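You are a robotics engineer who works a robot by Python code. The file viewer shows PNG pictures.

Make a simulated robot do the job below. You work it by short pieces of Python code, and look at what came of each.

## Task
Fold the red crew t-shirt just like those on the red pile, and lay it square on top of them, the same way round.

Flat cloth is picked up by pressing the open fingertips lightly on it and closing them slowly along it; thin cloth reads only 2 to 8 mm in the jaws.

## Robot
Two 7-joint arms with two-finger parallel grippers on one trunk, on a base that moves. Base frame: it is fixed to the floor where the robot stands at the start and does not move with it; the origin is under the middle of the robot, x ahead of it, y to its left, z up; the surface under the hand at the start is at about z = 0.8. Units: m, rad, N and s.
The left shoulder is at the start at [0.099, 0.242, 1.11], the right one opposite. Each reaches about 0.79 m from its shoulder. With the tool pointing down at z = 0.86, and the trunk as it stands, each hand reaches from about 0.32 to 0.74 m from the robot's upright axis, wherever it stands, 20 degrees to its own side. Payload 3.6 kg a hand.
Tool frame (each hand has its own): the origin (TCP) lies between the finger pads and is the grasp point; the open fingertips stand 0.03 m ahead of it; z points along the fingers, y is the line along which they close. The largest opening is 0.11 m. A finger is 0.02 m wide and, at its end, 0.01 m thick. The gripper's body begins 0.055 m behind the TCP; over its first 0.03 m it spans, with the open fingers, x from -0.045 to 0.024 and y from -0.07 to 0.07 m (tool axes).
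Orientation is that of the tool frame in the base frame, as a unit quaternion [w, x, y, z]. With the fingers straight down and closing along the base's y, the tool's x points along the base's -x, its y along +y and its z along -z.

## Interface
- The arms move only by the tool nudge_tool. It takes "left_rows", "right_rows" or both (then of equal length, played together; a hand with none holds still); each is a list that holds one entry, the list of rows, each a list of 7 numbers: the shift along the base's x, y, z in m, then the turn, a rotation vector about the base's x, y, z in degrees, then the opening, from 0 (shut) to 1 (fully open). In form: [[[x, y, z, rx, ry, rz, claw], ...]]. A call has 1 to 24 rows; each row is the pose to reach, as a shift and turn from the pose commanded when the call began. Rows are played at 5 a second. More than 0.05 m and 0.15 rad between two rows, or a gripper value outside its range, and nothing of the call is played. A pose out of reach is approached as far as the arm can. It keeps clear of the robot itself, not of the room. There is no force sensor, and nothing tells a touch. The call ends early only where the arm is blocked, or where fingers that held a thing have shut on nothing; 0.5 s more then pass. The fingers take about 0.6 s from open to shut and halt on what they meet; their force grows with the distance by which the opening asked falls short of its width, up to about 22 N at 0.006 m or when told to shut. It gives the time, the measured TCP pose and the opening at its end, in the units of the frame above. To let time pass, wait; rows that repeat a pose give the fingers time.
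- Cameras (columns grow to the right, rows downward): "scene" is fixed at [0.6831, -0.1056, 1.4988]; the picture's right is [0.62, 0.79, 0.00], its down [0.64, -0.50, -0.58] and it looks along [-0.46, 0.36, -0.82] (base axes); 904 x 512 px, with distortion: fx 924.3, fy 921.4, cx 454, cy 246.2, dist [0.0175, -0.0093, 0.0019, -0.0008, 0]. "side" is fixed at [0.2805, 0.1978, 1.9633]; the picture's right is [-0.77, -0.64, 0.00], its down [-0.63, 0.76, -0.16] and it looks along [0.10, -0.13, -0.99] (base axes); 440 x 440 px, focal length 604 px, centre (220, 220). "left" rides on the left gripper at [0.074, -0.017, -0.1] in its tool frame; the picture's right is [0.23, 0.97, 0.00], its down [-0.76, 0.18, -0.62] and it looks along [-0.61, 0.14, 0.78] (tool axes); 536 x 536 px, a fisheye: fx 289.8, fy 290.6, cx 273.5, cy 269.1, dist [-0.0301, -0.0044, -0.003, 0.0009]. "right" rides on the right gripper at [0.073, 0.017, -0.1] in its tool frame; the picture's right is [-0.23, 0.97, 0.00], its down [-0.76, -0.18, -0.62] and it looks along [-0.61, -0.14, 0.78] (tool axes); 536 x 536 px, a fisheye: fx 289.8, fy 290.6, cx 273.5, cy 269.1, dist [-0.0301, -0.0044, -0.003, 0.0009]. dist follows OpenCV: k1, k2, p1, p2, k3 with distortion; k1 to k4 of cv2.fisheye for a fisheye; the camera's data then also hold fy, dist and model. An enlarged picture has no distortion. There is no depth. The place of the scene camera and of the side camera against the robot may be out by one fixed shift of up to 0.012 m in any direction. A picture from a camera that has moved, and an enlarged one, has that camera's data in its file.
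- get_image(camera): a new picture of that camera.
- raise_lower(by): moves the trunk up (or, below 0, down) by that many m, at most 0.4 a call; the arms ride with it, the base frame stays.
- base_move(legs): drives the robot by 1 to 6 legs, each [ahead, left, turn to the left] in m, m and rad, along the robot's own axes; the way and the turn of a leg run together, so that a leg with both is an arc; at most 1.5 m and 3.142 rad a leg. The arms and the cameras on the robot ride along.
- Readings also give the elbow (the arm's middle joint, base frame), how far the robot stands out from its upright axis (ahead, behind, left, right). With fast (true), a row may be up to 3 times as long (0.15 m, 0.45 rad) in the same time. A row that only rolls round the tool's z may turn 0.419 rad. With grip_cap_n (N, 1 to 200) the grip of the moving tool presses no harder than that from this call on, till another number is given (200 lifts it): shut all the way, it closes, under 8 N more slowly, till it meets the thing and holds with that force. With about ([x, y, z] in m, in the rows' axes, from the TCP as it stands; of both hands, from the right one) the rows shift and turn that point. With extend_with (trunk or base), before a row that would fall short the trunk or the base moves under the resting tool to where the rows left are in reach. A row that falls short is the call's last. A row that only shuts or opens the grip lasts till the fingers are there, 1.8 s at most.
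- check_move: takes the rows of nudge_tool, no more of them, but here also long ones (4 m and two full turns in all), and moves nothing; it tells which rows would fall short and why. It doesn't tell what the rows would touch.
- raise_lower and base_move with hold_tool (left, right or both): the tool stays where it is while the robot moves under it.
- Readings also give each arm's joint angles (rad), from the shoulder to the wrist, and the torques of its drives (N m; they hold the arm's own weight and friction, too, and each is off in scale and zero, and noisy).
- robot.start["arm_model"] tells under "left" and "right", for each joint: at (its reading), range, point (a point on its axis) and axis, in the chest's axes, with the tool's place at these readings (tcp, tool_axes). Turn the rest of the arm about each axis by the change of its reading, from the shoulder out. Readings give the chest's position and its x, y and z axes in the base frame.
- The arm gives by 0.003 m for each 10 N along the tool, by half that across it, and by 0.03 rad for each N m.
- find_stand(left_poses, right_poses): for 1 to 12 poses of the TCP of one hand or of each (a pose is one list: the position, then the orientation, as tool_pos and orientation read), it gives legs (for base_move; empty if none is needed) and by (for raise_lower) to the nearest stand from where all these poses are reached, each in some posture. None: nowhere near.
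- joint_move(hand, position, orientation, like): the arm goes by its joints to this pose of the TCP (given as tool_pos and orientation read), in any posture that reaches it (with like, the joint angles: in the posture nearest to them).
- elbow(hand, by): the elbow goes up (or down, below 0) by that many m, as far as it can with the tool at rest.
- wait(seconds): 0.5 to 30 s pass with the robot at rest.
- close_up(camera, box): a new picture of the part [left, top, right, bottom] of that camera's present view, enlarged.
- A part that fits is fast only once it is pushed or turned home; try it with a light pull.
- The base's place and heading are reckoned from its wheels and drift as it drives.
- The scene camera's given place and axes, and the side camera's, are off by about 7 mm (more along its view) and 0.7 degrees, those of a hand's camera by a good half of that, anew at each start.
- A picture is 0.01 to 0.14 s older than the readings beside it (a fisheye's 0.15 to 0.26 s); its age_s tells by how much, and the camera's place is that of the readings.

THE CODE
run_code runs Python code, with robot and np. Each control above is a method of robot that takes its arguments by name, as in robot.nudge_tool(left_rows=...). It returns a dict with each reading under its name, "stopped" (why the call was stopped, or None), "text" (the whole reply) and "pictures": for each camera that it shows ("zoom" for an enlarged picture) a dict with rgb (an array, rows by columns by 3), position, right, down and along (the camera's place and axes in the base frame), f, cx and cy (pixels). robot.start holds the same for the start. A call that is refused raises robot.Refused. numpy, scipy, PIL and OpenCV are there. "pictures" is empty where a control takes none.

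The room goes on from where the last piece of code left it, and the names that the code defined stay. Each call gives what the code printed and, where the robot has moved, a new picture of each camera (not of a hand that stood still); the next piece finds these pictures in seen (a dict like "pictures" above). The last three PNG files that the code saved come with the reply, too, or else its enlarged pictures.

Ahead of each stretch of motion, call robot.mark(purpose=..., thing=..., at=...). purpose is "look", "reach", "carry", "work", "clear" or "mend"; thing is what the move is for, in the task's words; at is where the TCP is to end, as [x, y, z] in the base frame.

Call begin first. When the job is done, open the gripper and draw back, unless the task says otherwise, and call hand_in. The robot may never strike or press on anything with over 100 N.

Request:
begin()

```text
The code runs in /workdir/runs/start0.
time: 0.0
left_tool_pos: [0.4118, 0.2911, 1.049]
left_orientation: [0.001, 0.117, 0.993, -0.005]
left_opening: 0.11
left_joint angles: [2.567, 1.117, -2.023, 2.131, 2.628, -1.972, 1.363]
left_joint torques: [8.99, -4.31, 6.3, -3.2, 0.07, 0.1, -0.07]
left_elbow: [0.222, 0.5111, 1.2128]
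right_tool_pos: [0.4062, -0.0808, 1.0851]
right_orientation: [0.001, 0.004, 1.0, -0.001]
right_opening: 0.11
right_joint angles: [2.321, 0.494, -1.609, 1.957, -1.695, 1.946, -2.306]
right_joint torques: [11.33, 0.56, 4.99, -3.23, -0.01, -0.02, 0.1]
right_elbow: [0.349, -0.3638, 1.2551]
trunk travel left (down, up): [-0.227, 0.536]
robot x, y, heading: [-0.0015, -0.0037, -0.002]
stands out: [0.47, 0.28, 0.58, 0.42]
chest position: [0.0797, -0.0001, 1.1144]
chest axes: [[0.9754, 0.0, -0.2206], [0.0, 1.0, -0.0001], [0.2206, 0.0001, 0.9754]]
at 0 s; pictures: scene, right, left, side
```

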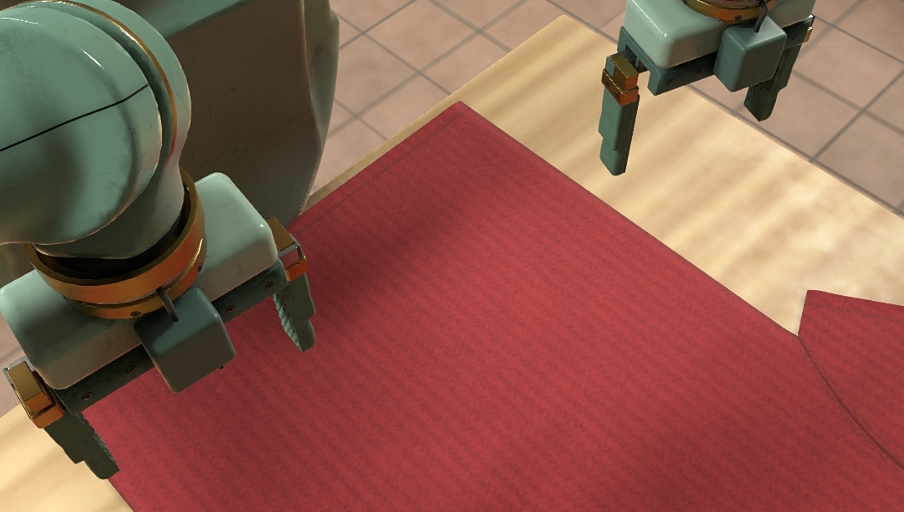

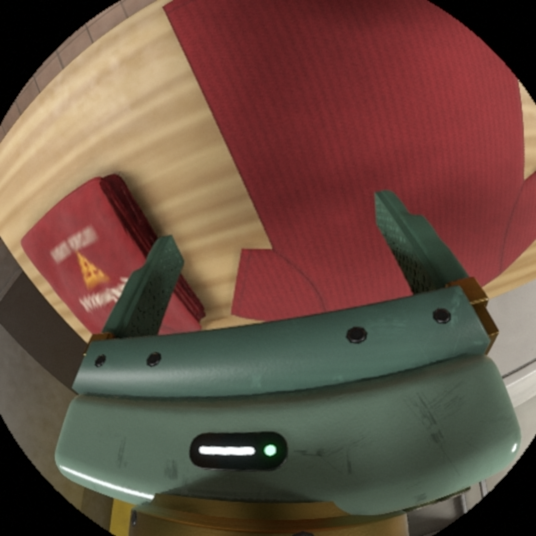

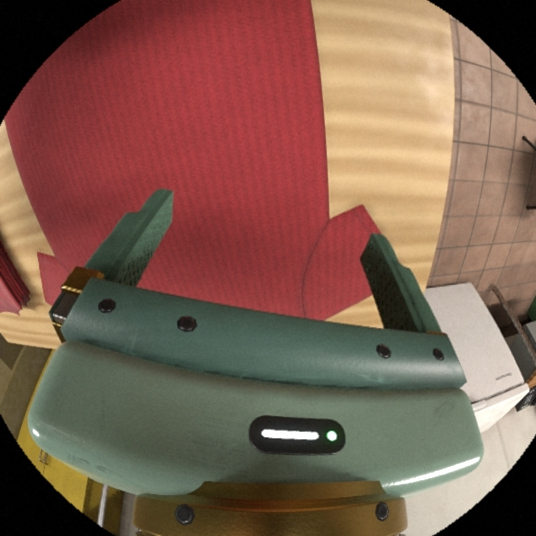

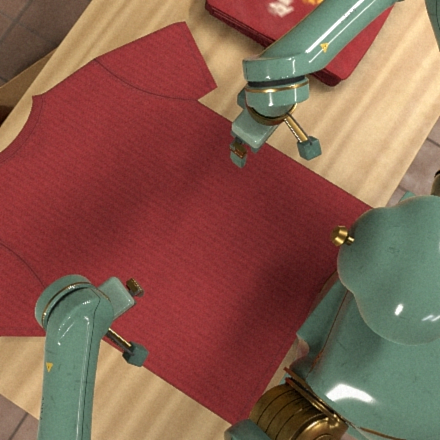

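```python
import numpy as np, cv2
from PIL import Image
s=robot.start
for k,v in s.items():
    if k not in('pictures','text'): print(k,v)
for c,p in s['pictures'].items():
    print(c,{k:(v if k!='rgb' else v.shape) for k,v in p.items()})
```

```text
stopped None
time 0.0
left_tool_pos [0.4118, 0.2911, 1.049]
left_orientation [0.001, 0.117, 0.993, -0.005]
left_opening 0.11
left_joint angles [2.567, 1.117, -2.023, 2.131, 2.628, -1.972, 1.363]
left_joint torques [8.99, -4.31, 6.3, -3.2, 0.07, 0.1, -0.07]
left_elbow [0.222, 0.5111, 1.2128]
right_tool_pos [0.4062, -0.0808, 1.0851]
right_orientation [0.001, 0.004, 1.0, -0.001]
right_opening 0.11
right_joint angles [2.321, 0.494, -1.609, 1.957, -1.695, 1.946, -2.306]
right_joint torques [11.33, 0.56, 4.99, -3.23, -0.01, -0.02, 0.1]
right_elbow [0.349, -0.3638, 1.2551]
trunk travel left (down, up) [-0.227, 0.536]
robot x, y, heading [-0.0015, -0.0037, -0.002]
stands out [0.47, 0.28, 0.58, 0.42]
chest position [0.0797, -0.0001, 1.1144]
chest axes [[0.9754, 0.0, -0.2206], [0.0, 1.0, -0.0001], [0.2206, 0.0001, 0.9754]]
arm_model {'left': {'at': [2.5672, 1.11666, -2.02249, 2.13122, 2.62899, -1.97275, 1.36223], 'range': [[-1.15192, 2.96706], [-0.40143, 2.56563], [-2.56563, 2.56563], [0.03491, 2.51327], [-2.86234, 2.86234], [-2.86234, 2.86234], [-3.00197, 3.00197]], 'point': [[0.0193, 0.1736, 0.0002], [0.0193, 0.2416, 0.0002], [0.0416, 0.3257, 0.0347], [0.1171, 0.5105, 0.128], [0.1867, 0.4517, 0.1605], [0.2955, 0.2927, 0.1954], [0.3077, 0.2922, 0.1418]], 'axis': [[0.0, -1.0, -0.0001], [-0.8399, -0.0001, 0.5428], [-0.2381, -0.8986, -0.3685], [0.5427, 0.1915, -0.8178], [-0.5557, 0.812, -0.1786], [-0.955, 0.0275, 0.2955], [-0.2218, 0.0095, 0.975]], 'slides': [False, False, False, False, False, False, False], 'tcp': [0.3376, 0.2909, 0.0102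], 'tool_axes': [[-0.9479, 0.2325, -0.2179], [0.2288, 0.9725, 0.0425], [0.2218, -0.0095, -0.975]]}, 'right': {'at': [2.32129, 0.49323, -1.60884, 1.95721, -1.69541, 1.94657, -2.30541], 'range': [[-1.15192, 2.96706], [-0.40143, 2.56563], [-2.56563, 2.56563], [0.03491, 2.51327], [-2.86234, 2.86234], [-2.86234, 2.86234], [-3.00197, 3.00197]], 'point': [[0.0193, -0.1738, 0.0001], [0.0193, -0.2418, 0.0001], [0.0796, -0.2861, 0.0564], [0.2311, -0.3639, 0.1963], [0.2619, -0.2754, 0.2201], [0.2818, -0.0808, 0.2292], [0.2941, -0.0809, 0.1756]], 'axis': [[0.0, -1.0, -0.0001], [0.6824, 0.0001, -0.731], [0.6439, -0.4735, 0.601], [-0.6687, 0.0335, 0.7428], [0.1017, 0.9937, 0.0468], [-0.51, 0.5852, -0.6304], [0.2222, -0.0019, -0.975]], 'slides': [False, False, False, False, False, False, False], 'tcp': [0.324, -0.0812, 0.044], 'tool_axes': [[-0.975, 0.009, -0.2222], [0.0092, 1.0, 0.0001], [0.2222, -0.0019, -0.975]]}}
scene {'position': array([ 0.6831, -0.1056,  1.4988]), 'right': array([0.6163, 0.7875, 0.    ]), 'down': array([ 0.6424, -0.5027, -0.5785]), 'along': array([-0.4556,  0.3565, -0.8157]), 'f': 924.3, 'cx': 454.0, 'cy': 246.2, 'fy': 921.4, 'dist': array([ 0.0175, -0.0093,  0.0019, -0.0008,  0.    ]), 'model': 'radial', 'age_s': 0.093, 'rgb': (512, 904, 3)}
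right {'position': array([ 0.3319, -0.0627,  1.1851]), 'right': array([ 0.2349,  0.972 , -0.003 ]), 'down': array([ 0.7605, -0.1819,  0.6234]), 'along': array([ 0.6054, -0.1487, -0.7819]), 'f': 289.8, 'cx': 273.5, 'cy': 269.1, 'fy': 290.6, 'dist': array([-0.0301, -0.0044, -0.003 ,  0.0009]), 'model': 'fisheye', 'age_s': 0.197, 'rgb': (536, 536, 3)}
left {'position': array([0.3364, 0.292 , 1.1497]), 'right': array([ 0.0043,  0.9999, -0.0105]), 'down': array([0.7825, 0.0032, 0.6226]), 'along': array([ 0.6227, -0.0109, -0.7824]), 'f': 289.8, 'cx': 273.5, 'cy': 269.1, 'fy': 290.6, 'dist': array([-0.0301, -0.0044, -0.003 ,  0.0009]), 'model': 'fisheye', 'age_s': 0.174, 'rgb': (536, 536, 3)}
side {'position': array([0.2805, 0.1978, 1.9633]), 'right': array([-0.7714, -0.6364,  0.    ]), 'down': array([-0.6279,  0.761 , -0.1631]), 'along': array([ 0.1038, -0.1258, -0.9866]), 'f': 604.4, 'cx': 220.0, 'cy': 220.0, 'age_s': 0.084, 'rgb': (440, 440, 3)}
at 0 s; pictures: none, as the robot has not moved
```

```python
def proj(p,P):
    P=np.asarray(P,float); sh=P.shape[:-1]; d=P.reshape(-1,3)-p['position']
    x=d@p['right']; y=d@p['down']; z=d@p['along']
    fy=p.get('fy',p['f']); m=p.get('model')
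    if m=='fisheye':
        r=np.hypot(x,y); th=np.arctan2(r,z); k=p['dist']
        td=th*(1+k[0]*th**2+k[1]*th**4+k[2]*th**6+k[3]*th**8)
        u=x/np.maximum(r,1e-9)*td; v=y/np.maximum(r,1e-9)*td
        bad=th>1.35
    else:
        u=x/z; v=y/z; bad=z<=0
        if m=='radial':
            k=p['dist']; r2=u*u+v*v; g=1+k[0]*r2+k[1]*r2**2+k[4]*r2**3
            u,v=u*g+2*k[2]*u*v+k[3]*(r2+2*u*u), v*g+k[2]*(r2+2*v*v)+2*k[3]*u*v
            bad|=r2>1
    o=np.stack([p['f']*u+p['cx'],fy*v+p['cy']],-1); o[bad]=-1e4
    return o.reshape(sh+(2,))
def ray(p,uv):
    uv=np.array(uv,float); fy=p.get('fy',p['f']); m=p.get('model')
    K=np.array([[p['f'],0,p['cx']],[0,fy,p['cy']],[0,0,1]])
    if m=='fisheye':
        a=(uv[0]-p['cx'])/p['f']; b=(uv[1]-p['cy'])/fy; td=np.hypot(a,b); th=td;k=p['dist']
        for i in range(20): th=td/(1+k[0]*th**2+k[1]*th**4+k[2]*th**6+k[3]*th**8)
        d=np.array([a/td*np.sin(th),b/td*np.sin(th),np.cos(th)])
    elif m=='radial':
        a,b=cv2.undistortPoints(uv.reshape(1,1,2),K,np.array(p['dist'])).ravel(); d=np.array([a,b,1])
    else: d=np.array([(uv[0]-p['cx'])/p['f'],(uv[1]-p['cy'])/fy,1])
    d=d[0]*p['right']+d[1]*p['down']+d[2]*p['along']; return d/np.linalg.norm(d)
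def hit(p,uv,z=0.8):
    d=ray(p,uv); return p['position']+d*(z-p['position'][2])/d[2]
def tri(obs):
    A=np.zeros((3,3));b=np.zeros(3)
    for p,uv in obs:
        d=ray(p,uv);M=np.eye(3)-np.outer(d,d);A+=M;b+=M@p['position']
    X=np.linalg.solve(A,b)
    return X,[np.linalg.norm(np.cross(X-p['position'],ray(p,uv))) for p,uv in obs]
def top(p,z=0.8,xr=(0.1,1.1),yr=(-0.8,0.6),res=0.00125,grid=0.1,name=None):
    xs=np.arange(xr[1],xr[0],-res); ys=np.arange(yr[1],yr[0],-res)
    X,Y=np.meshgrid(xs,ys,indexing='ij'); uv=proj(p,np.stack([X,Y,np.full_like(X,z)],-1)).astype(np.float32)
    im=cv2.remap(np.ascontiguousarray(p['rgb']),uv[...,0],uv[...,1],cv2.INTER_CUBIC)
    if grid:
        ov=im.copy()
        for x in np.arange(np.ceil(xr[0]/grid)*grid,xr[1]+1e-6,grid):
            r=int(round((xr[1]-x)/res)); cv2.line(ov,(0,r),(im.shape[1],r),(0,255,255),1); cv2.putText(im,'%.2f'%x,(2,r-2),0,0.4,(0,255,255)); cv2.putText(ov,'%.2f'%x,(2,r-2),0,0.4,(0,255,255))
        for y in np.arange(np.ceil(yr[0]/grid)*grid,yr[1]+1e-6,grid):
            c=int(round((yr[1]-y)/res)); cv2.line(ov,(c,0),(c,im.shape[0]),(0,255,255),1); cv2.putText(im,'%.2f'%y,(c+2,12),0,0.4,(0,255,255)); cv2.putText(ov,'%.2f'%y,(c+2,12),0,0.4,(0,255,255))
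        im=cv2.addWeighted(im,0.7,ov,0.3,0)
    if name: Image.fromarray(im).save(name)
    return im
P0=s['pictures']
top(P0['side'],name='a.png');top(P0['right'],name='b.png');top(P0['left'],name='c.png')
```

```text
at 0 s; pictures: a.png, b.png, c.png
```

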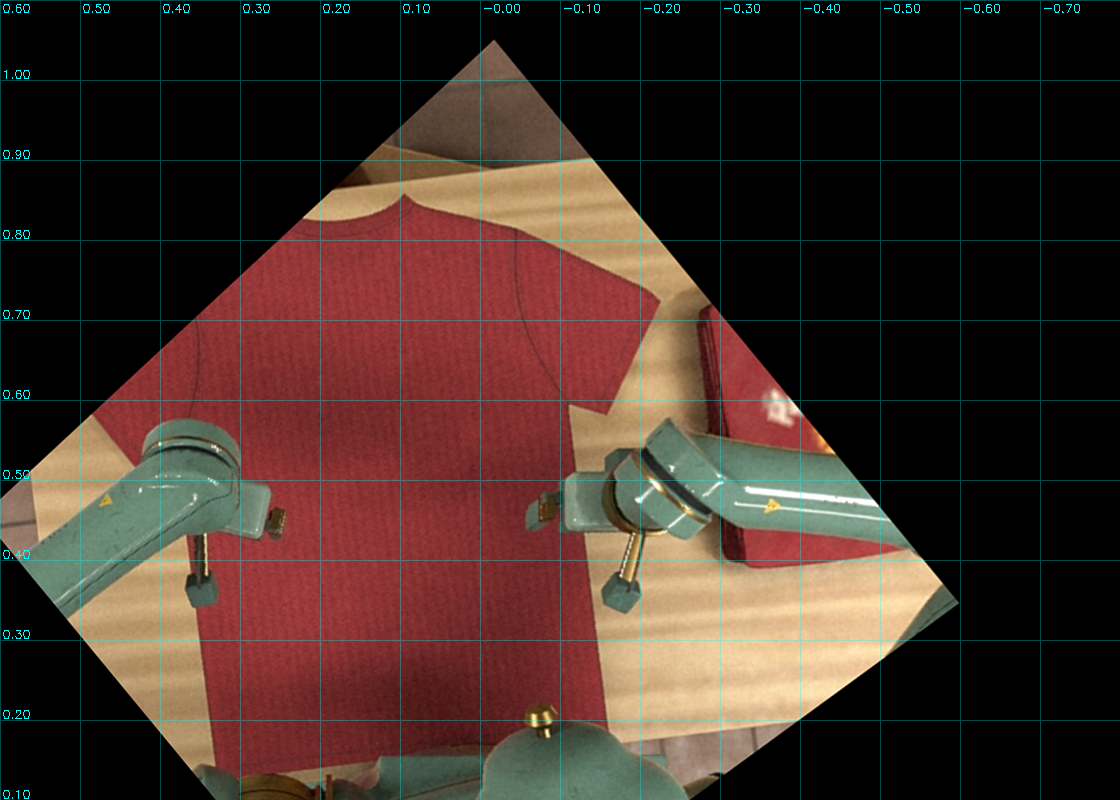

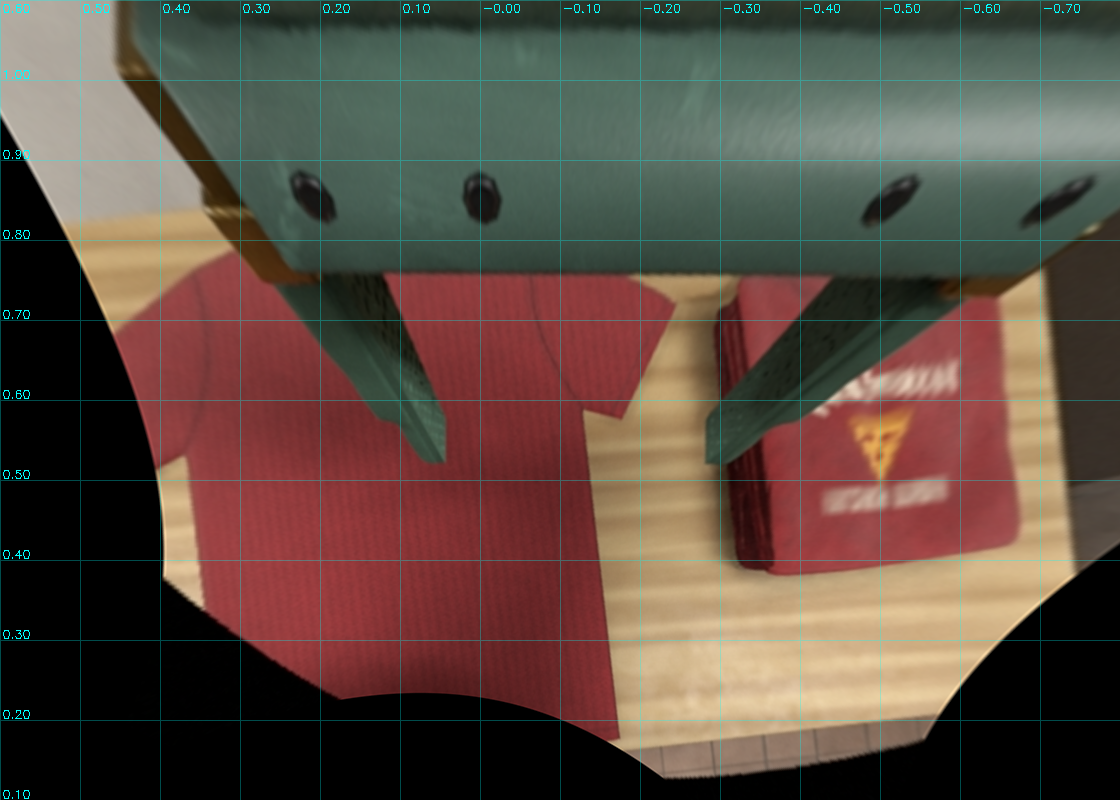

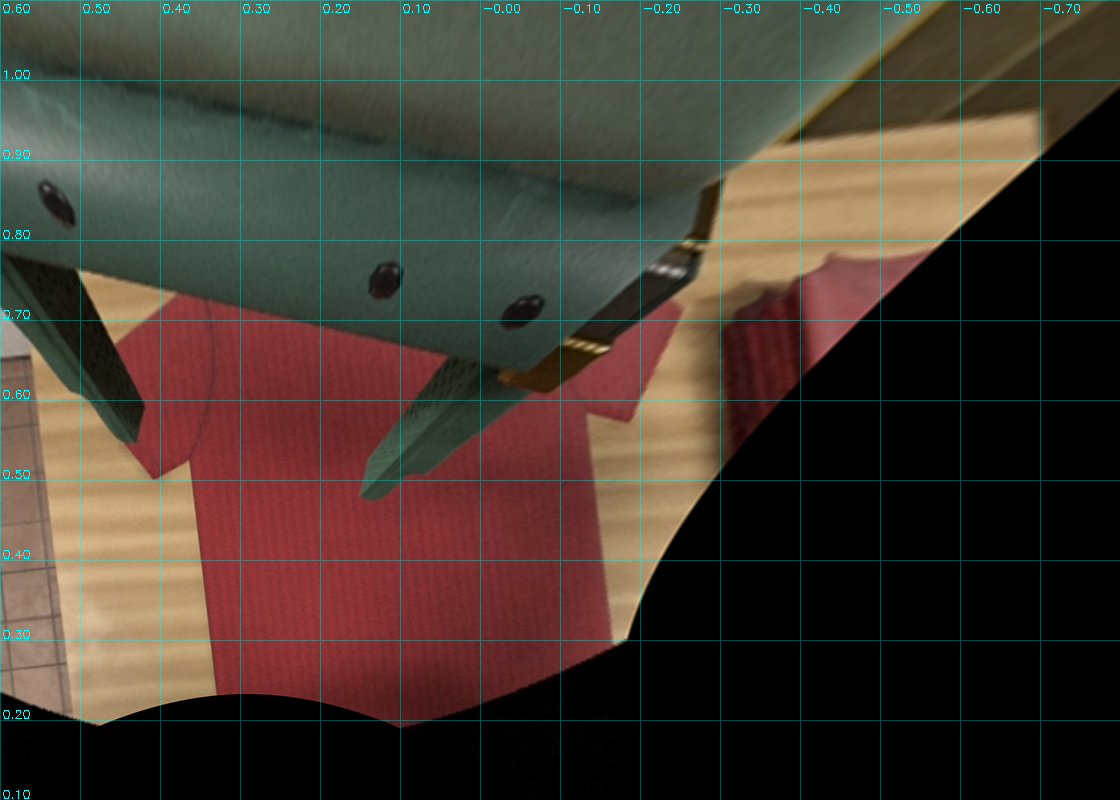

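```python
r=robot.close_up(camera='right',box=[10,160,220,370]); z1=r['pictures']['zoom']; Image.fromarray(z1['rgb']).save('a.png'); print(z1['rgb'].shape)
r=robot.close_up(camera='side',box=[190,0,400,110]); z2=r['pictures']['zoom']; Image.fromarray(z2['rgb']).save('b.png'); print(z2['rgb'].shape)
r=robot.close_up(camera='left',box=[0,230,100,330]); z3=r['pictures']['zoom']; Image.fromarray(z3['rgb']).save('c.png'); print(z3['rgb'].shape)
```

```text
(536, 536, 3)
(440, 440, 3)
(536, 536, 3)
at 0 s; pictures: a.png, b.png, c.png
```

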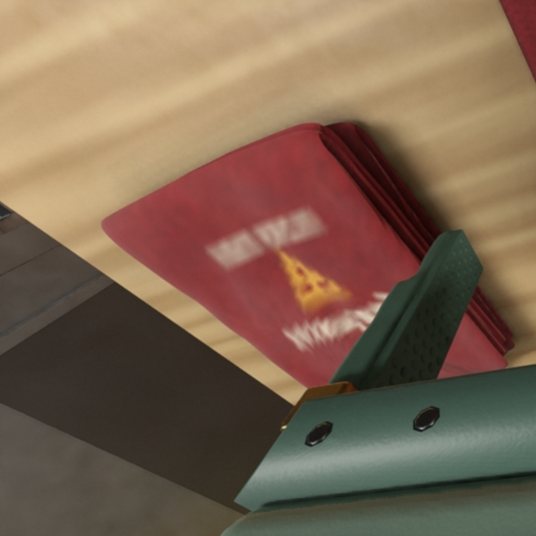

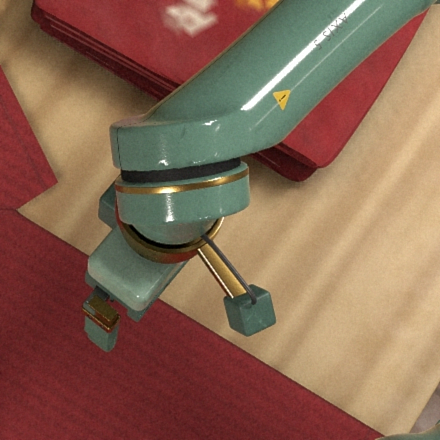

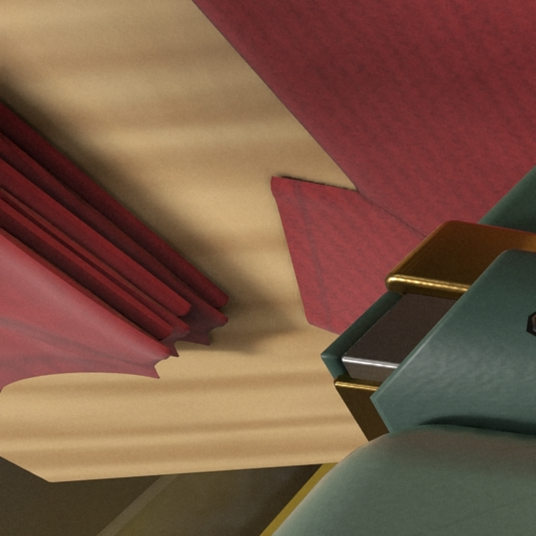

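```python
def crop(p,box,sc=4,name=None,step=20):
    im=Image.fromarray(p['rgb']).crop(box).resize(((box[2]-box[0])*sc,(box[3]-box[1])*sc),Image.BICUBIC); a=np.array(im)
    for x in range((box[0]//step+1)*step,box[2],step):
        c=int((x-box[0]+.5)*sc); cv2.line(a,(c,0),(c,8),(0,255,255)); cv2.putText(a,str(x),(c-10,20),0,0.35,(0,255,255))
    for y in range((box[1]//step+1)*step,box[3],step):
        c=int((y-box[1]+.5)*sc); cv2.line(a,(0,c),(8,c),(0,255,255)); cv2.putText(a,str(y),(10,c+4),0,0.35,(0,255,255))
    if name: Image.fromarray(a).save(name)
    return a
print({k:v for k,v in z1.items() if k!='rgb'})
# armpit right
for nm,obs in dict(
 armpitR=[(P0['side'],(198,99.5)),(P0['right'],(273,249)),(z3,(357,190))],
 sleeveR1=[(P0['side'],(217,87)),(P0['right'],(242,249)),(z3,(272,177))],
 sleeveR2=[(P0['side'],(185,21)),(P0['right'],(231,314)),(z3,(309,325))],
 armpitL=[(P0['scene'],(798,336)),(P0['left'],(330,218))],
 sleeveL1=[(P0['scene'],(807,290)),(P0['left'],(363,205))],
 hemL=[(P0['scene'],(461,100)),(P0['side'],(238,427))],
 hemR=[(P0['scene'],(84,411)),(P0['right'],(164,8))],
 ).items():
    print(nm,tri(obs),[hit(p,uv).round(3) for p,uv in obs])
r=robot.close_up(camera='right',box=[80,165,170,255]); z4=r['pictures']['zoom']; Image.fromarray(z4['rgb']).save('a.png')
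r=robot.close_up(camera='right',box=[150,260,230,340]); z5=r['pictures']['zoom']; Image.fromarray(z5['rgb']).save('b.png')
r=robot.close_up(camera='side',box=[0,40,140,180]); z6=r['pictures']['zoom']; Image.fromarray(z6['rgb']).save('c.png')
```

```text
{'position': array([ 0.3319, -0.0627,  1.1851]), 'right': array([ 0.2349,  0.972 , -0.003 ]), 'down': array([ 0.7605, -0.1819,  0.6234]), 'along': array([ 0.6054, -0.1487, -0.7819]), 'f': 403.3, 'cx': 611.3, 'cy': 279.2, 'age_s': 0.197}
armpitR (array([ 0.58473144, -0.11993082,  0.80796569]), [np.float64(0.011994843009620252), np.float64(0.005728250978629977), np.float64(0.0075932311275930826)]) [array([ 0.594, -0.112,  0.8  ]), array([ 0.59 , -0.127,  0.8  ]), array([ 0.584, -0.134,  0.8  ])]
sleeveR1 (array([ 0.57073966, -0.16426198,  0.81261284]), [np.float64(0.013060656149935216), np.float64(0.007799449998438703), np.float64(0.006622933783771356)]) [array([ 0.581, -0.157,  0.8  ]), array([ 0.578, -0.176,  0.8  ]), array([ 0.573, -0.185,  0.8  ])]
sleeveR2 (array([ 0.71047661, -0.23201161,  0.81213799]), [np.float64(0.013682850517491534), np.float64(0.006834304330042977), np.float64(0.00740905462624374)]) [array([ 0.723, -0.226,  0.8  ]), array([ 0.721, -0.244,  0.8  ]), array([ 0.718, -0.256,  0.8  ])]
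armpitL (array([0.54312976, 0.37866794, 0.77954212]), [np.float64(0.010484113439133668), np.float64(0.010484113439133708)]) [array([0.551, 0.376, 0.8  ]), array([0.525, 0.366, 0.8  ])]
sleeveL1 (array([0.51780009, 0.42491532, 0.77963663]), [np.float64(0.008581194559167027), np.float64(0.008581194559167055)]) [array([0.525, 0.419, 0.8  ]), array([0.502, 0.41 , 0.8  ])]
hemL (array([0.1299795 , 0.33237508, 0.77745519]), [np.float64(0.0035030588103800464), np.float64(0.003503058810380022)]) [array([0.149, 0.321, 0.8  ]), array([0.131, 0.327, 0.8  ])]
hemR (array([ 0.18855896, -0.16148273,  0.76302676]), [np.float64(0.027268561126240324), np.float64(0.02726856112624026)]) [array([ 0.237, -0.141,  0.8  ]), array([ 0.182, -0.172,  0.8  ])]
at 0 s; pictures: a.png, b.png, c.png
```

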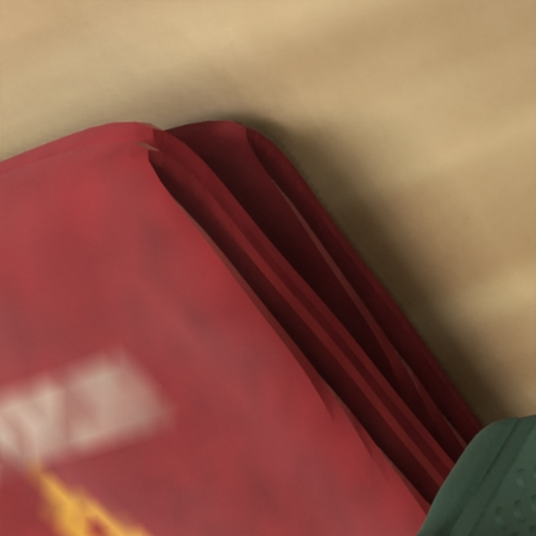

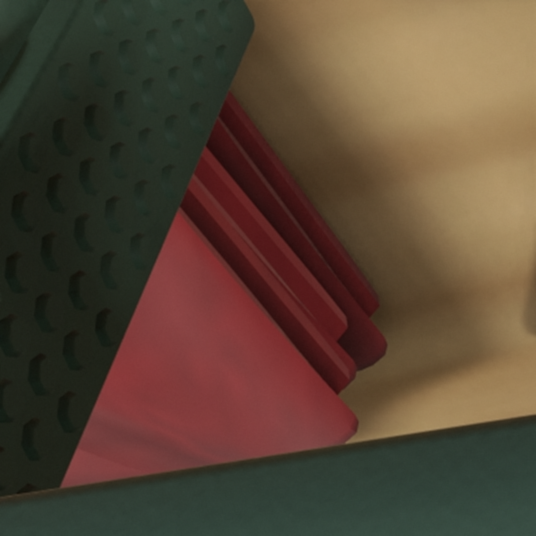

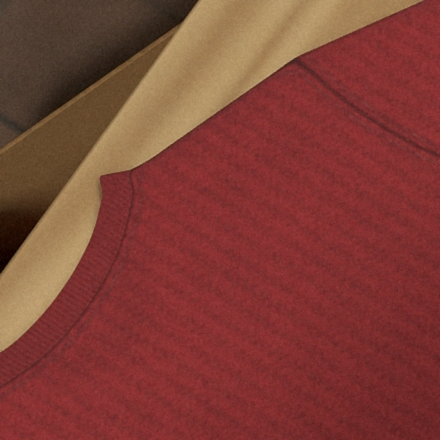

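```python
def br(a,g=0.5): return (255*(a/255.)**g).astype(np.uint8)
r=robot.close_up(camera='right',box=[90,170,210,330]); z7=r['pictures']['zoom']
Image.fromarray(br(z7['rgb'])).resize((1072,1072),Image.BICUBIC).save('a.png')
r=robot.close_up(camera='left',box=[0,245,55,320]); z8=r['pictures']['zoom']
Image.fromarray(br(z8['rgb'])).resize((1072,1072),Image.BICUBIC).save('b.png')
r=robot.close_up(camera='side',box=[200,0,280,60]); z9=r['pictures']['zoom']
r=robot.close_up(camera='side',box=[300,20,380,100]); z10=r['pictures']['zoom']
Image.fromarray(br(np.hstack([z9['rgb'],z10['rgb']]))).resize((1320,660),Image.BICUBIC).save('c.png')
```

```text
at 0 s; pictures: a.png, b.png, c.png
```

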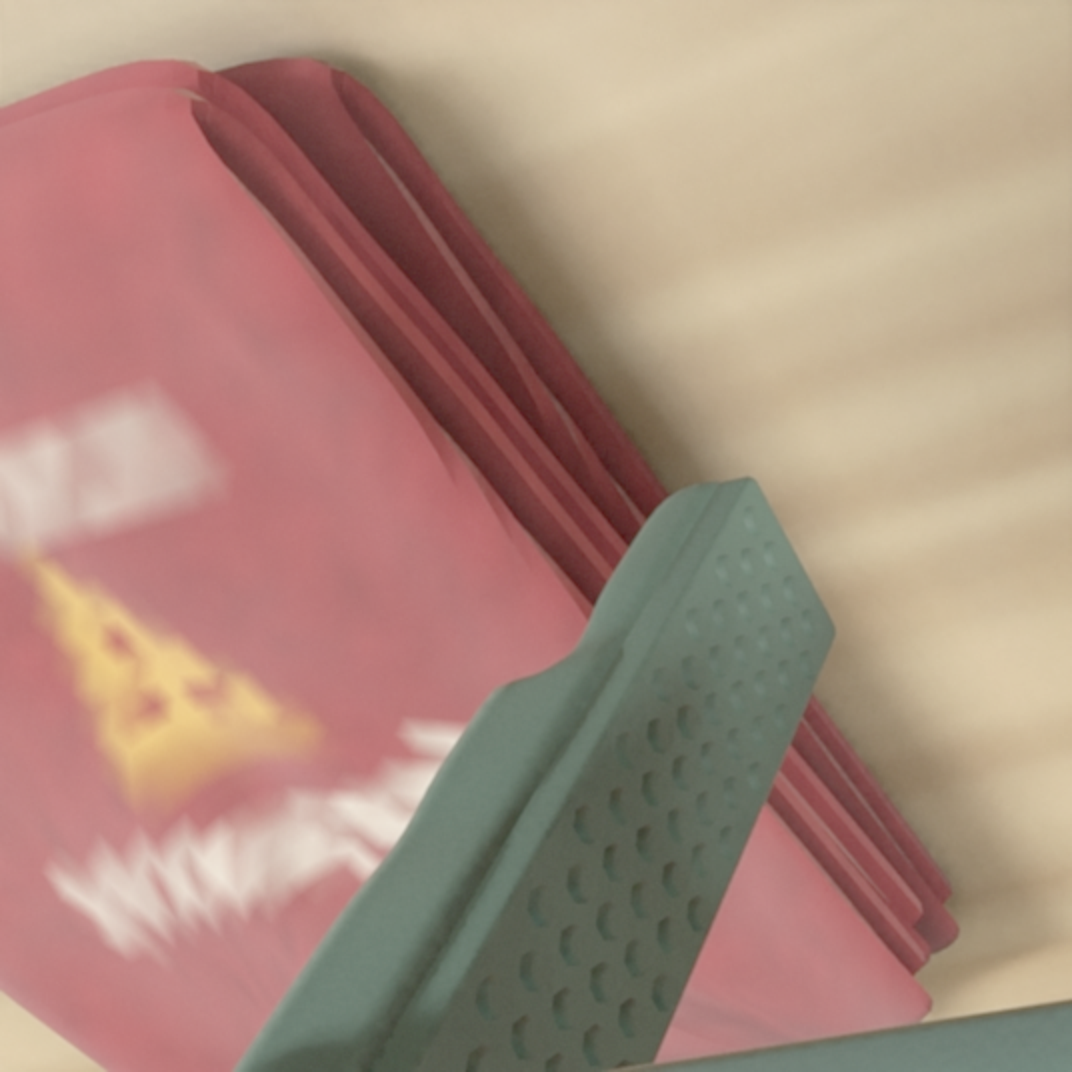

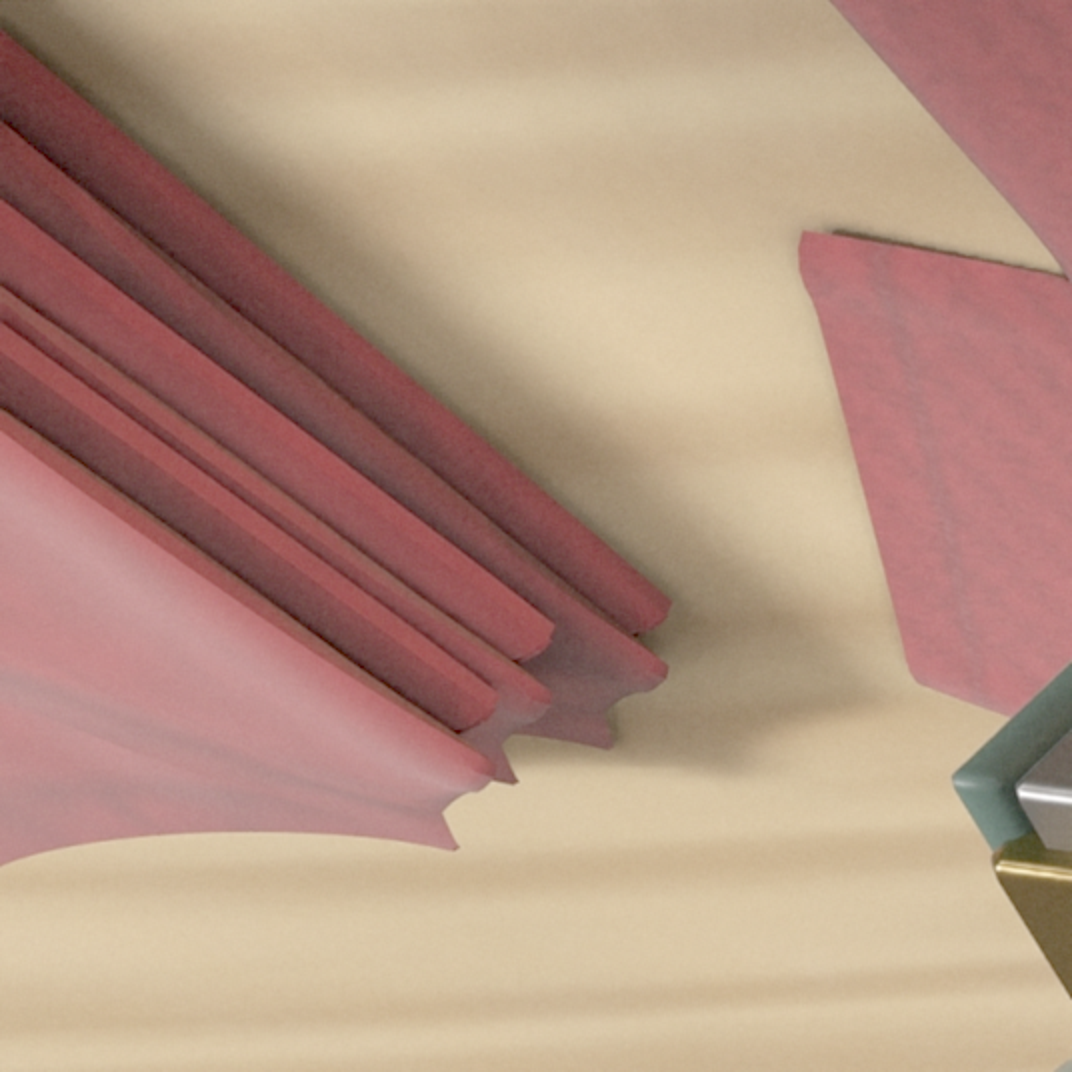

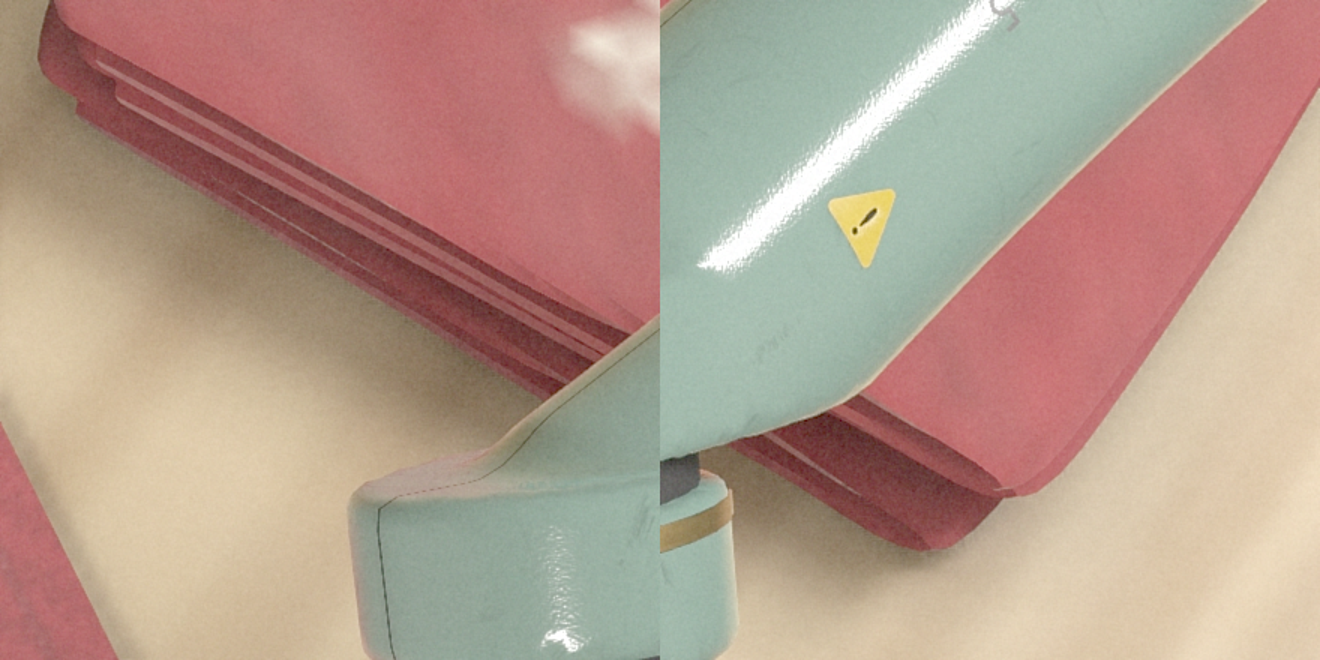

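```python
def sc(z,uv,k): return (z,((uv[0]+.5)/k-.5,(uv[1]+.5)/k-.5))
k8=1072/536
print('far-left top corner',tri([sc(z7,(931,1008),2),sc(z8,(490,775),2)]))
print('far-left 2',tri([sc(z7,(928,965),2),sc(z8,(497,705),2)]))
print('far-left mid hem',tri([sc(z7,(922,912),2),sc(z8,(553,632),2),sc(z9,(118,100),1.5)]))
print('far-left bottom top',tri([sc(z7,(958,935),2),sc(z8,(667,672),2),sc(z9,(40,55),1.5)]))
print('far-left bottom hem',tri([sc(z7,(951,890),2),sc(z8,(671,607),2),sc(z9,(76,110),1.5)]))
print('near-left top',tri([sc(z7,(192,100),2),sc(z10,(1000-660,490),1.5)]))
print('near-left bottom',tri([sc(z7,(332,68),2),sc(z10,(915-660,548),1.5)]))
print('sleeve',tri([sc(z8,(803,232),2),(P0['right'],(242,249))]), tri([sc(z8,(915,680),2),(P0['right'],(231,314))]))
top(P0['right'],z=0.85,xr=(0.3,0.85),yr=(-0.7,-0.15),res=0.0006,grid=0.05,name='a.png')
top(P0['side'],z=0.85,xr=(0.3,0.85),yr=(-0.7,-0.15),res=0.0006,grid=0.05,name='b.png')
top(P0['left'],z=0.85,xr=(0.3,0.85),yr=(-0.7,-0.15),res=0.0006,grid=0.05,name='c.png')
```

```text
far-left top corner (array([ 0.68340397, -0.28094088,  0.86068787]), [np.float64(0.0011424177663542558), np.float64(0.001142417766354159)])
far-left 2 (array([ 0.67175047, -0.27932113,  0.85154472]), [np.float64(0.0023968601341047436), np.float64(0.002396860134104758)])
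far-left mid hem (array([ 0.66965321, -0.27561792,  0.83362787]), [np.float64(0.007600762050781489), np.float64(0.0065851103603148525), np.float64(0.012888061245908994)])
far-left bottom top (array([ 0.69532267, -0.27700739,  0.82208633]), [np.float64(0.006667438616389063), np.float64(0.007278858339132258), np.float64(0.013217493993700478)])
far-left bottom hem (array([ 0.6825283 , -0.27562641,  0.81274808]), [np.float64(0.007215974447940724), np.float64(0.007314121026644466), np.float64(0.013514409041213645)])
near-left top (array([ 0.38225284, -0.28600621,  0.89893108]), [np.float64(0.005172456946276125), np.float64(0.005172456946276173)])
near-left bottom (array([ 0.38928013, -0.27458126,  0.87362734]), [np.float64(0.0072581133489454394), np.float64(0.0072581133489454455)])
sleeve (array([ 0.56898903, -0.17267581,  0.80979434]), [np.float64(0.0021671796411455698), np.float64(0.002167179641145663)]) (array([ 0.70532511, -0.23797723,  0.81197004]), [np.float64(0.0022330068796717114), np.float64(0.0022330068796716984)])
at 0 s; pictures: a.png, b.png, c.png
```

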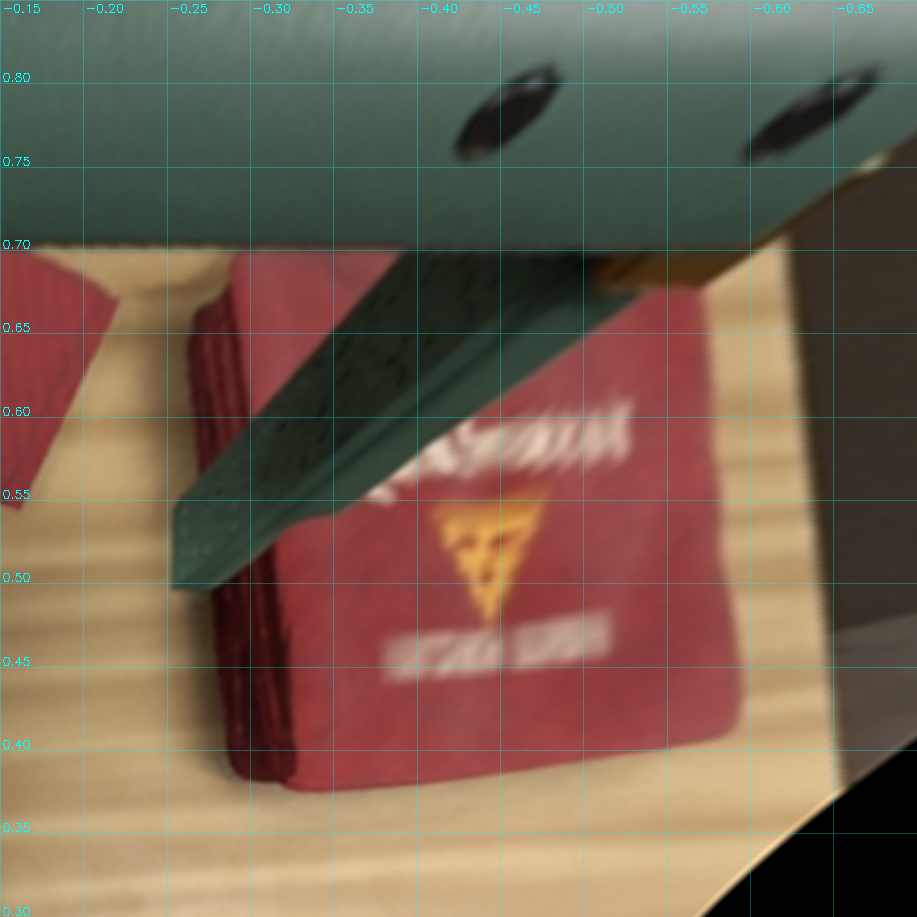

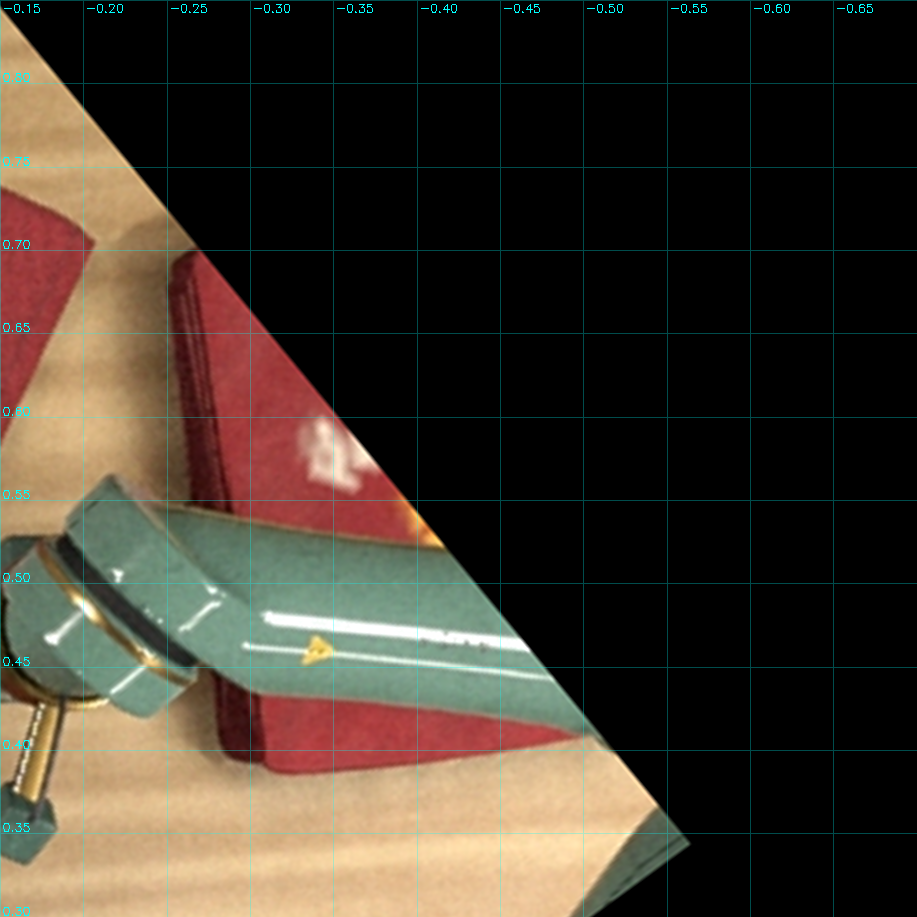

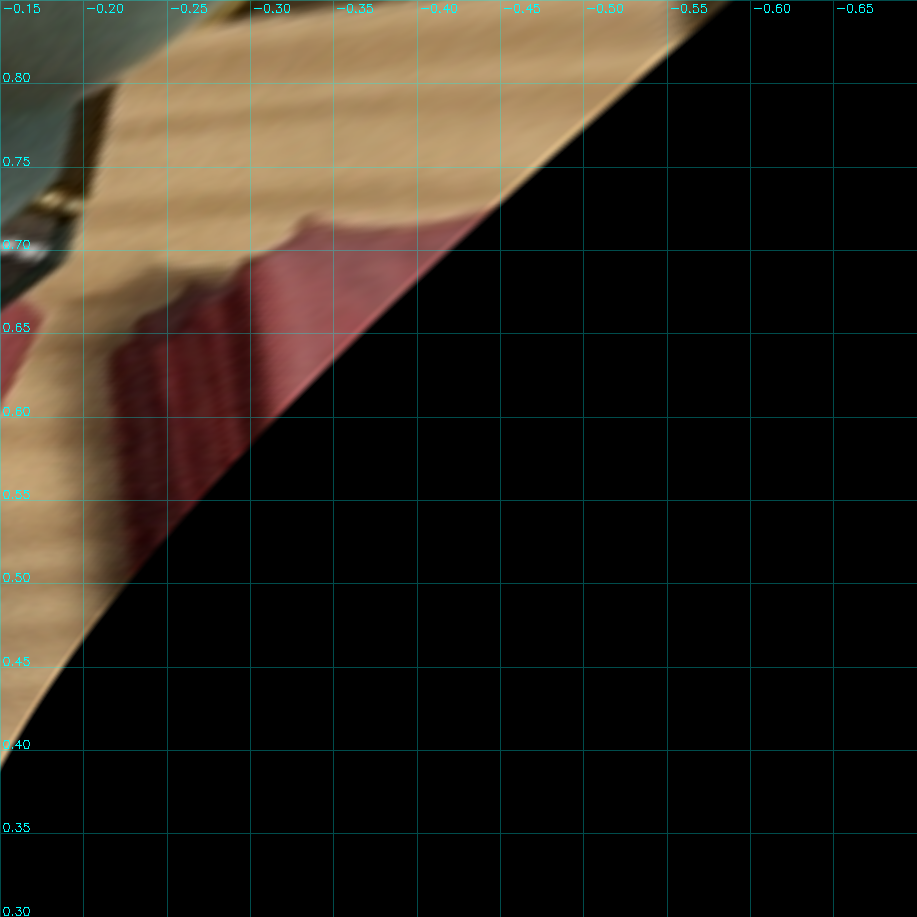

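```python
from scipy.optimize import least_squares
from scipy.spatial.transform import Rotation as Rot
from scipy import ndimage as ndi
def masks(rgb):
    a=cv2.GaussianBlur(rgb.astype(np.float32),(0,0),0.7); R,G,B=a[...,0],a[...,1],a[...,2]
    red=(G<0.55*R)&(R>50)&(B>0.75*G)
    wood=(G>0.68*R)&(G<0.95*R)&(B<0.86*G)&(R>110)
    return red,wood
def edgepts(rgb):
    red,wood=masks(rgb)
    a=cv2.GaussianBlur(rgb.astype(np.float32),(0,0),0.7); G=a[...,1]
    rr=ndi.binary_erosion(red,iterations=2); ww=ndi.binary_erosion(wood,iterations=2)
    k=(11,11)
    nr=cv2.blur(rr.astype(np.float32),k); nw=cv2.blur(ww.astype(np.float32),k)
    gr=cv2.blur(G*rr,k)/np.maximum(nr,1e-6); gw=cv2.blur(G*ww,k)/np.maximum(nw,1e-6)
    ok=(nr>0.12)&(nw>0.12); F=G-(gr+gw)/2; pts=[]
    m=ok[:,:-1]&ok[:,1:]&(F[:,:-1]*F[:,1:]<0); i,j=np.nonzero(m); pts.append(np.c_[j+F[i,j]/(F[i,j]-F[i,j+1]),i])
    m=ok[:-1]&ok[1:]&(F[:-1]*F[1:]<0); i,j=np.nonzero(m); pts.append(np.c_[j,i+F[i,j]/(F[i,j]-F[i+1,j])])
    return np.vstack(pts)
def camrays(p,uv):
    q=dict(p); q['right']=np.array([1.,0,0]);q['down']=np.array([0,1.,0]);q['along']=np.array([0,0,1.])
    return np.array([ray(q,u) for u in uv])
def adj(p,d):
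    q=dict(p); M=np.array([p['right'],p['down'],p['along']]).T; M=Rot.from_rotvec(d[3:]).as_matrix()@M
    q['right'],q['down'],q['along']=M.T; q['position']=p['position']+d[:3]; return q
def hits(p,cr,z):
    d=cr@np.array([p['right'],p['down'],p['along']]); return p['position']+d*((z-p['position'][2])/d[:,2])[:,None]
def poly(x):
    x0,y0,th,w,ua,u1,v1,u2,v2,u3,v3,u4,v4,u5,v5=x
    h=[(0,w),(ua,w),(u1,v1),(u2,v2),(u3,v3),(u4,v4),(u5,v5)]
    uv=np.array(h+[(a,-b) for a,b in h[::-1]]); c,s_=np.cos(th),np.sin(th)
    return np.c_[x0+c*uv[:,0]-s_*uv[:,1],y0+s_*uv[:,0]+c*uv[:,1]]
def pd(P,Q):
    best=np.full(len(Q),9.);n=len(P)
    for i in range(n):
        if i==6: continue
        a,b=P[i],P[(i+1)%n]; t=np.clip((Q-a)@(b-a)/((b-a)@(b-a)),0,1); e=Q-a-t[:,None]*(b-a)
        d=np.hypot(*e.T)*np.sign(e[:,0]*(b-a)[1]-e[:,1]*(b-a)[0]); best=np.where(abs(d)<abs(best),d,best)
    return best
x0=np.array([0.157,0.078,0.113,0.249,0.41,0.39,0.295,0.525,0.38,0.635,0.2,0.672,0.085,0.69,0.07])
cams=['side','scene','left','right'];E={}
for c in cams:
    e=edgepts(P0[c]['rgb'])[::3]; cr=camrays(P0[c],e); H=hits(P0[c],cr,0.8)[:,:2]
    k=(abs(pd(poly(x0),H))<0.03)&(H[:,1]>-0.26)&~((H[:,0]>0.81)&(H[:,1]>0.1)); E[c]=cr[k]; print(c,k.sum())
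sig={'side':[.008]*3+[.007]*3,'scene':[.008]*3+[.007]*3,'left':[.0035]*3+[.005]*3,'right':[.0035]*3+[.005]*3}
def res(x):
    P=poly(x[:15]); z=x[15]; r=[(x[:15]-x0)/0.03,[(z-0.802)/0.004]]
    for i,c in enumerate(cams):
        d=x[16+6*i:22+6*i]; e=pd(P,hits(adj(P0[c],d),E[c],z)[:,:2])/0.001
        r+=[np.sign(e)*np.sqrt(2*np.log1p(e*e/2))*0.4,d/np.array(sig[c])]
    return np.concatenate(r)
o=least_squares(res,np.r_[x0,0.802,np.zeros(24)],x_scale=0.01)
print(o.x[:16].round(4)); print(o.x[16:].reshape(4,6).round(4))
for i,c in enumerate(cams): print(c,np.median(abs(pd(poly(o.x[:15]),hits(adj(P0[c],o.x[16+6*i:22+6*i]),E[c],o.x[15])[:,:2]))))
print(poly(o.x[:15]).round(3))
D={c:o.x[16+6*i:22+6*i] for i,c in enumerate(cams)}; SH=o.x[:15].copy()
ims=[top(adj(P0[c],D[c]),z=o.x[15],xr=(0.05,1.0),grid=0) for c in cams]
Image.fromarray(np.mean([ims[0],ims[2],ims[3]],0).astype(np.uint8)).save('a.png')
top(adj(P0['scene'],D['scene']),z=o.x[15],xr=(0.0,1.0),name='b.png')
```

```text
side 292
scene 338
left 202
right 193
[0.1475 0.0717 0.1176 0.2466 0.4129 0.3923 0.2952 0.531  0.3809 0.6371
 0.2116 0.6803 0.0944 0.6963 0.0753 0.8023]
[[-0.0038 -0.0061  0.0008 -0.0062  0.003  -0.0071]
 [-0.0116 -0.005   0.0051 -0.0079  0.0168 -0.0038]
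 [ 0.0037  0.0002 -0.0009  0.003  -0.0029  0.0064]
 [-0.0006  0.002  -0.0004 -0.0022  0.0024  0.002 ]]
side 0.0001634001738415391
scene 0.00012597927216709205
left 0.00028947922226500337
right 0.0001426351070157397
[[ 0.119  0.317]
 [ 0.529  0.365]
 [ 0.502  0.411]
 [ 0.63   0.512]
 [ 0.755  0.357]
 [ 0.812  0.245]
 [ 0.83   0.228]
 [ 0.848  0.079]
 [ 0.834  0.058]
 [ 0.805 -0.064]
 [ 0.72  -0.244]
 [ 0.572 -0.176]
 [ 0.586 -0.125]
 [ 0.176 -0.173]]
at 0 s; pictures: a.png, b.png
```

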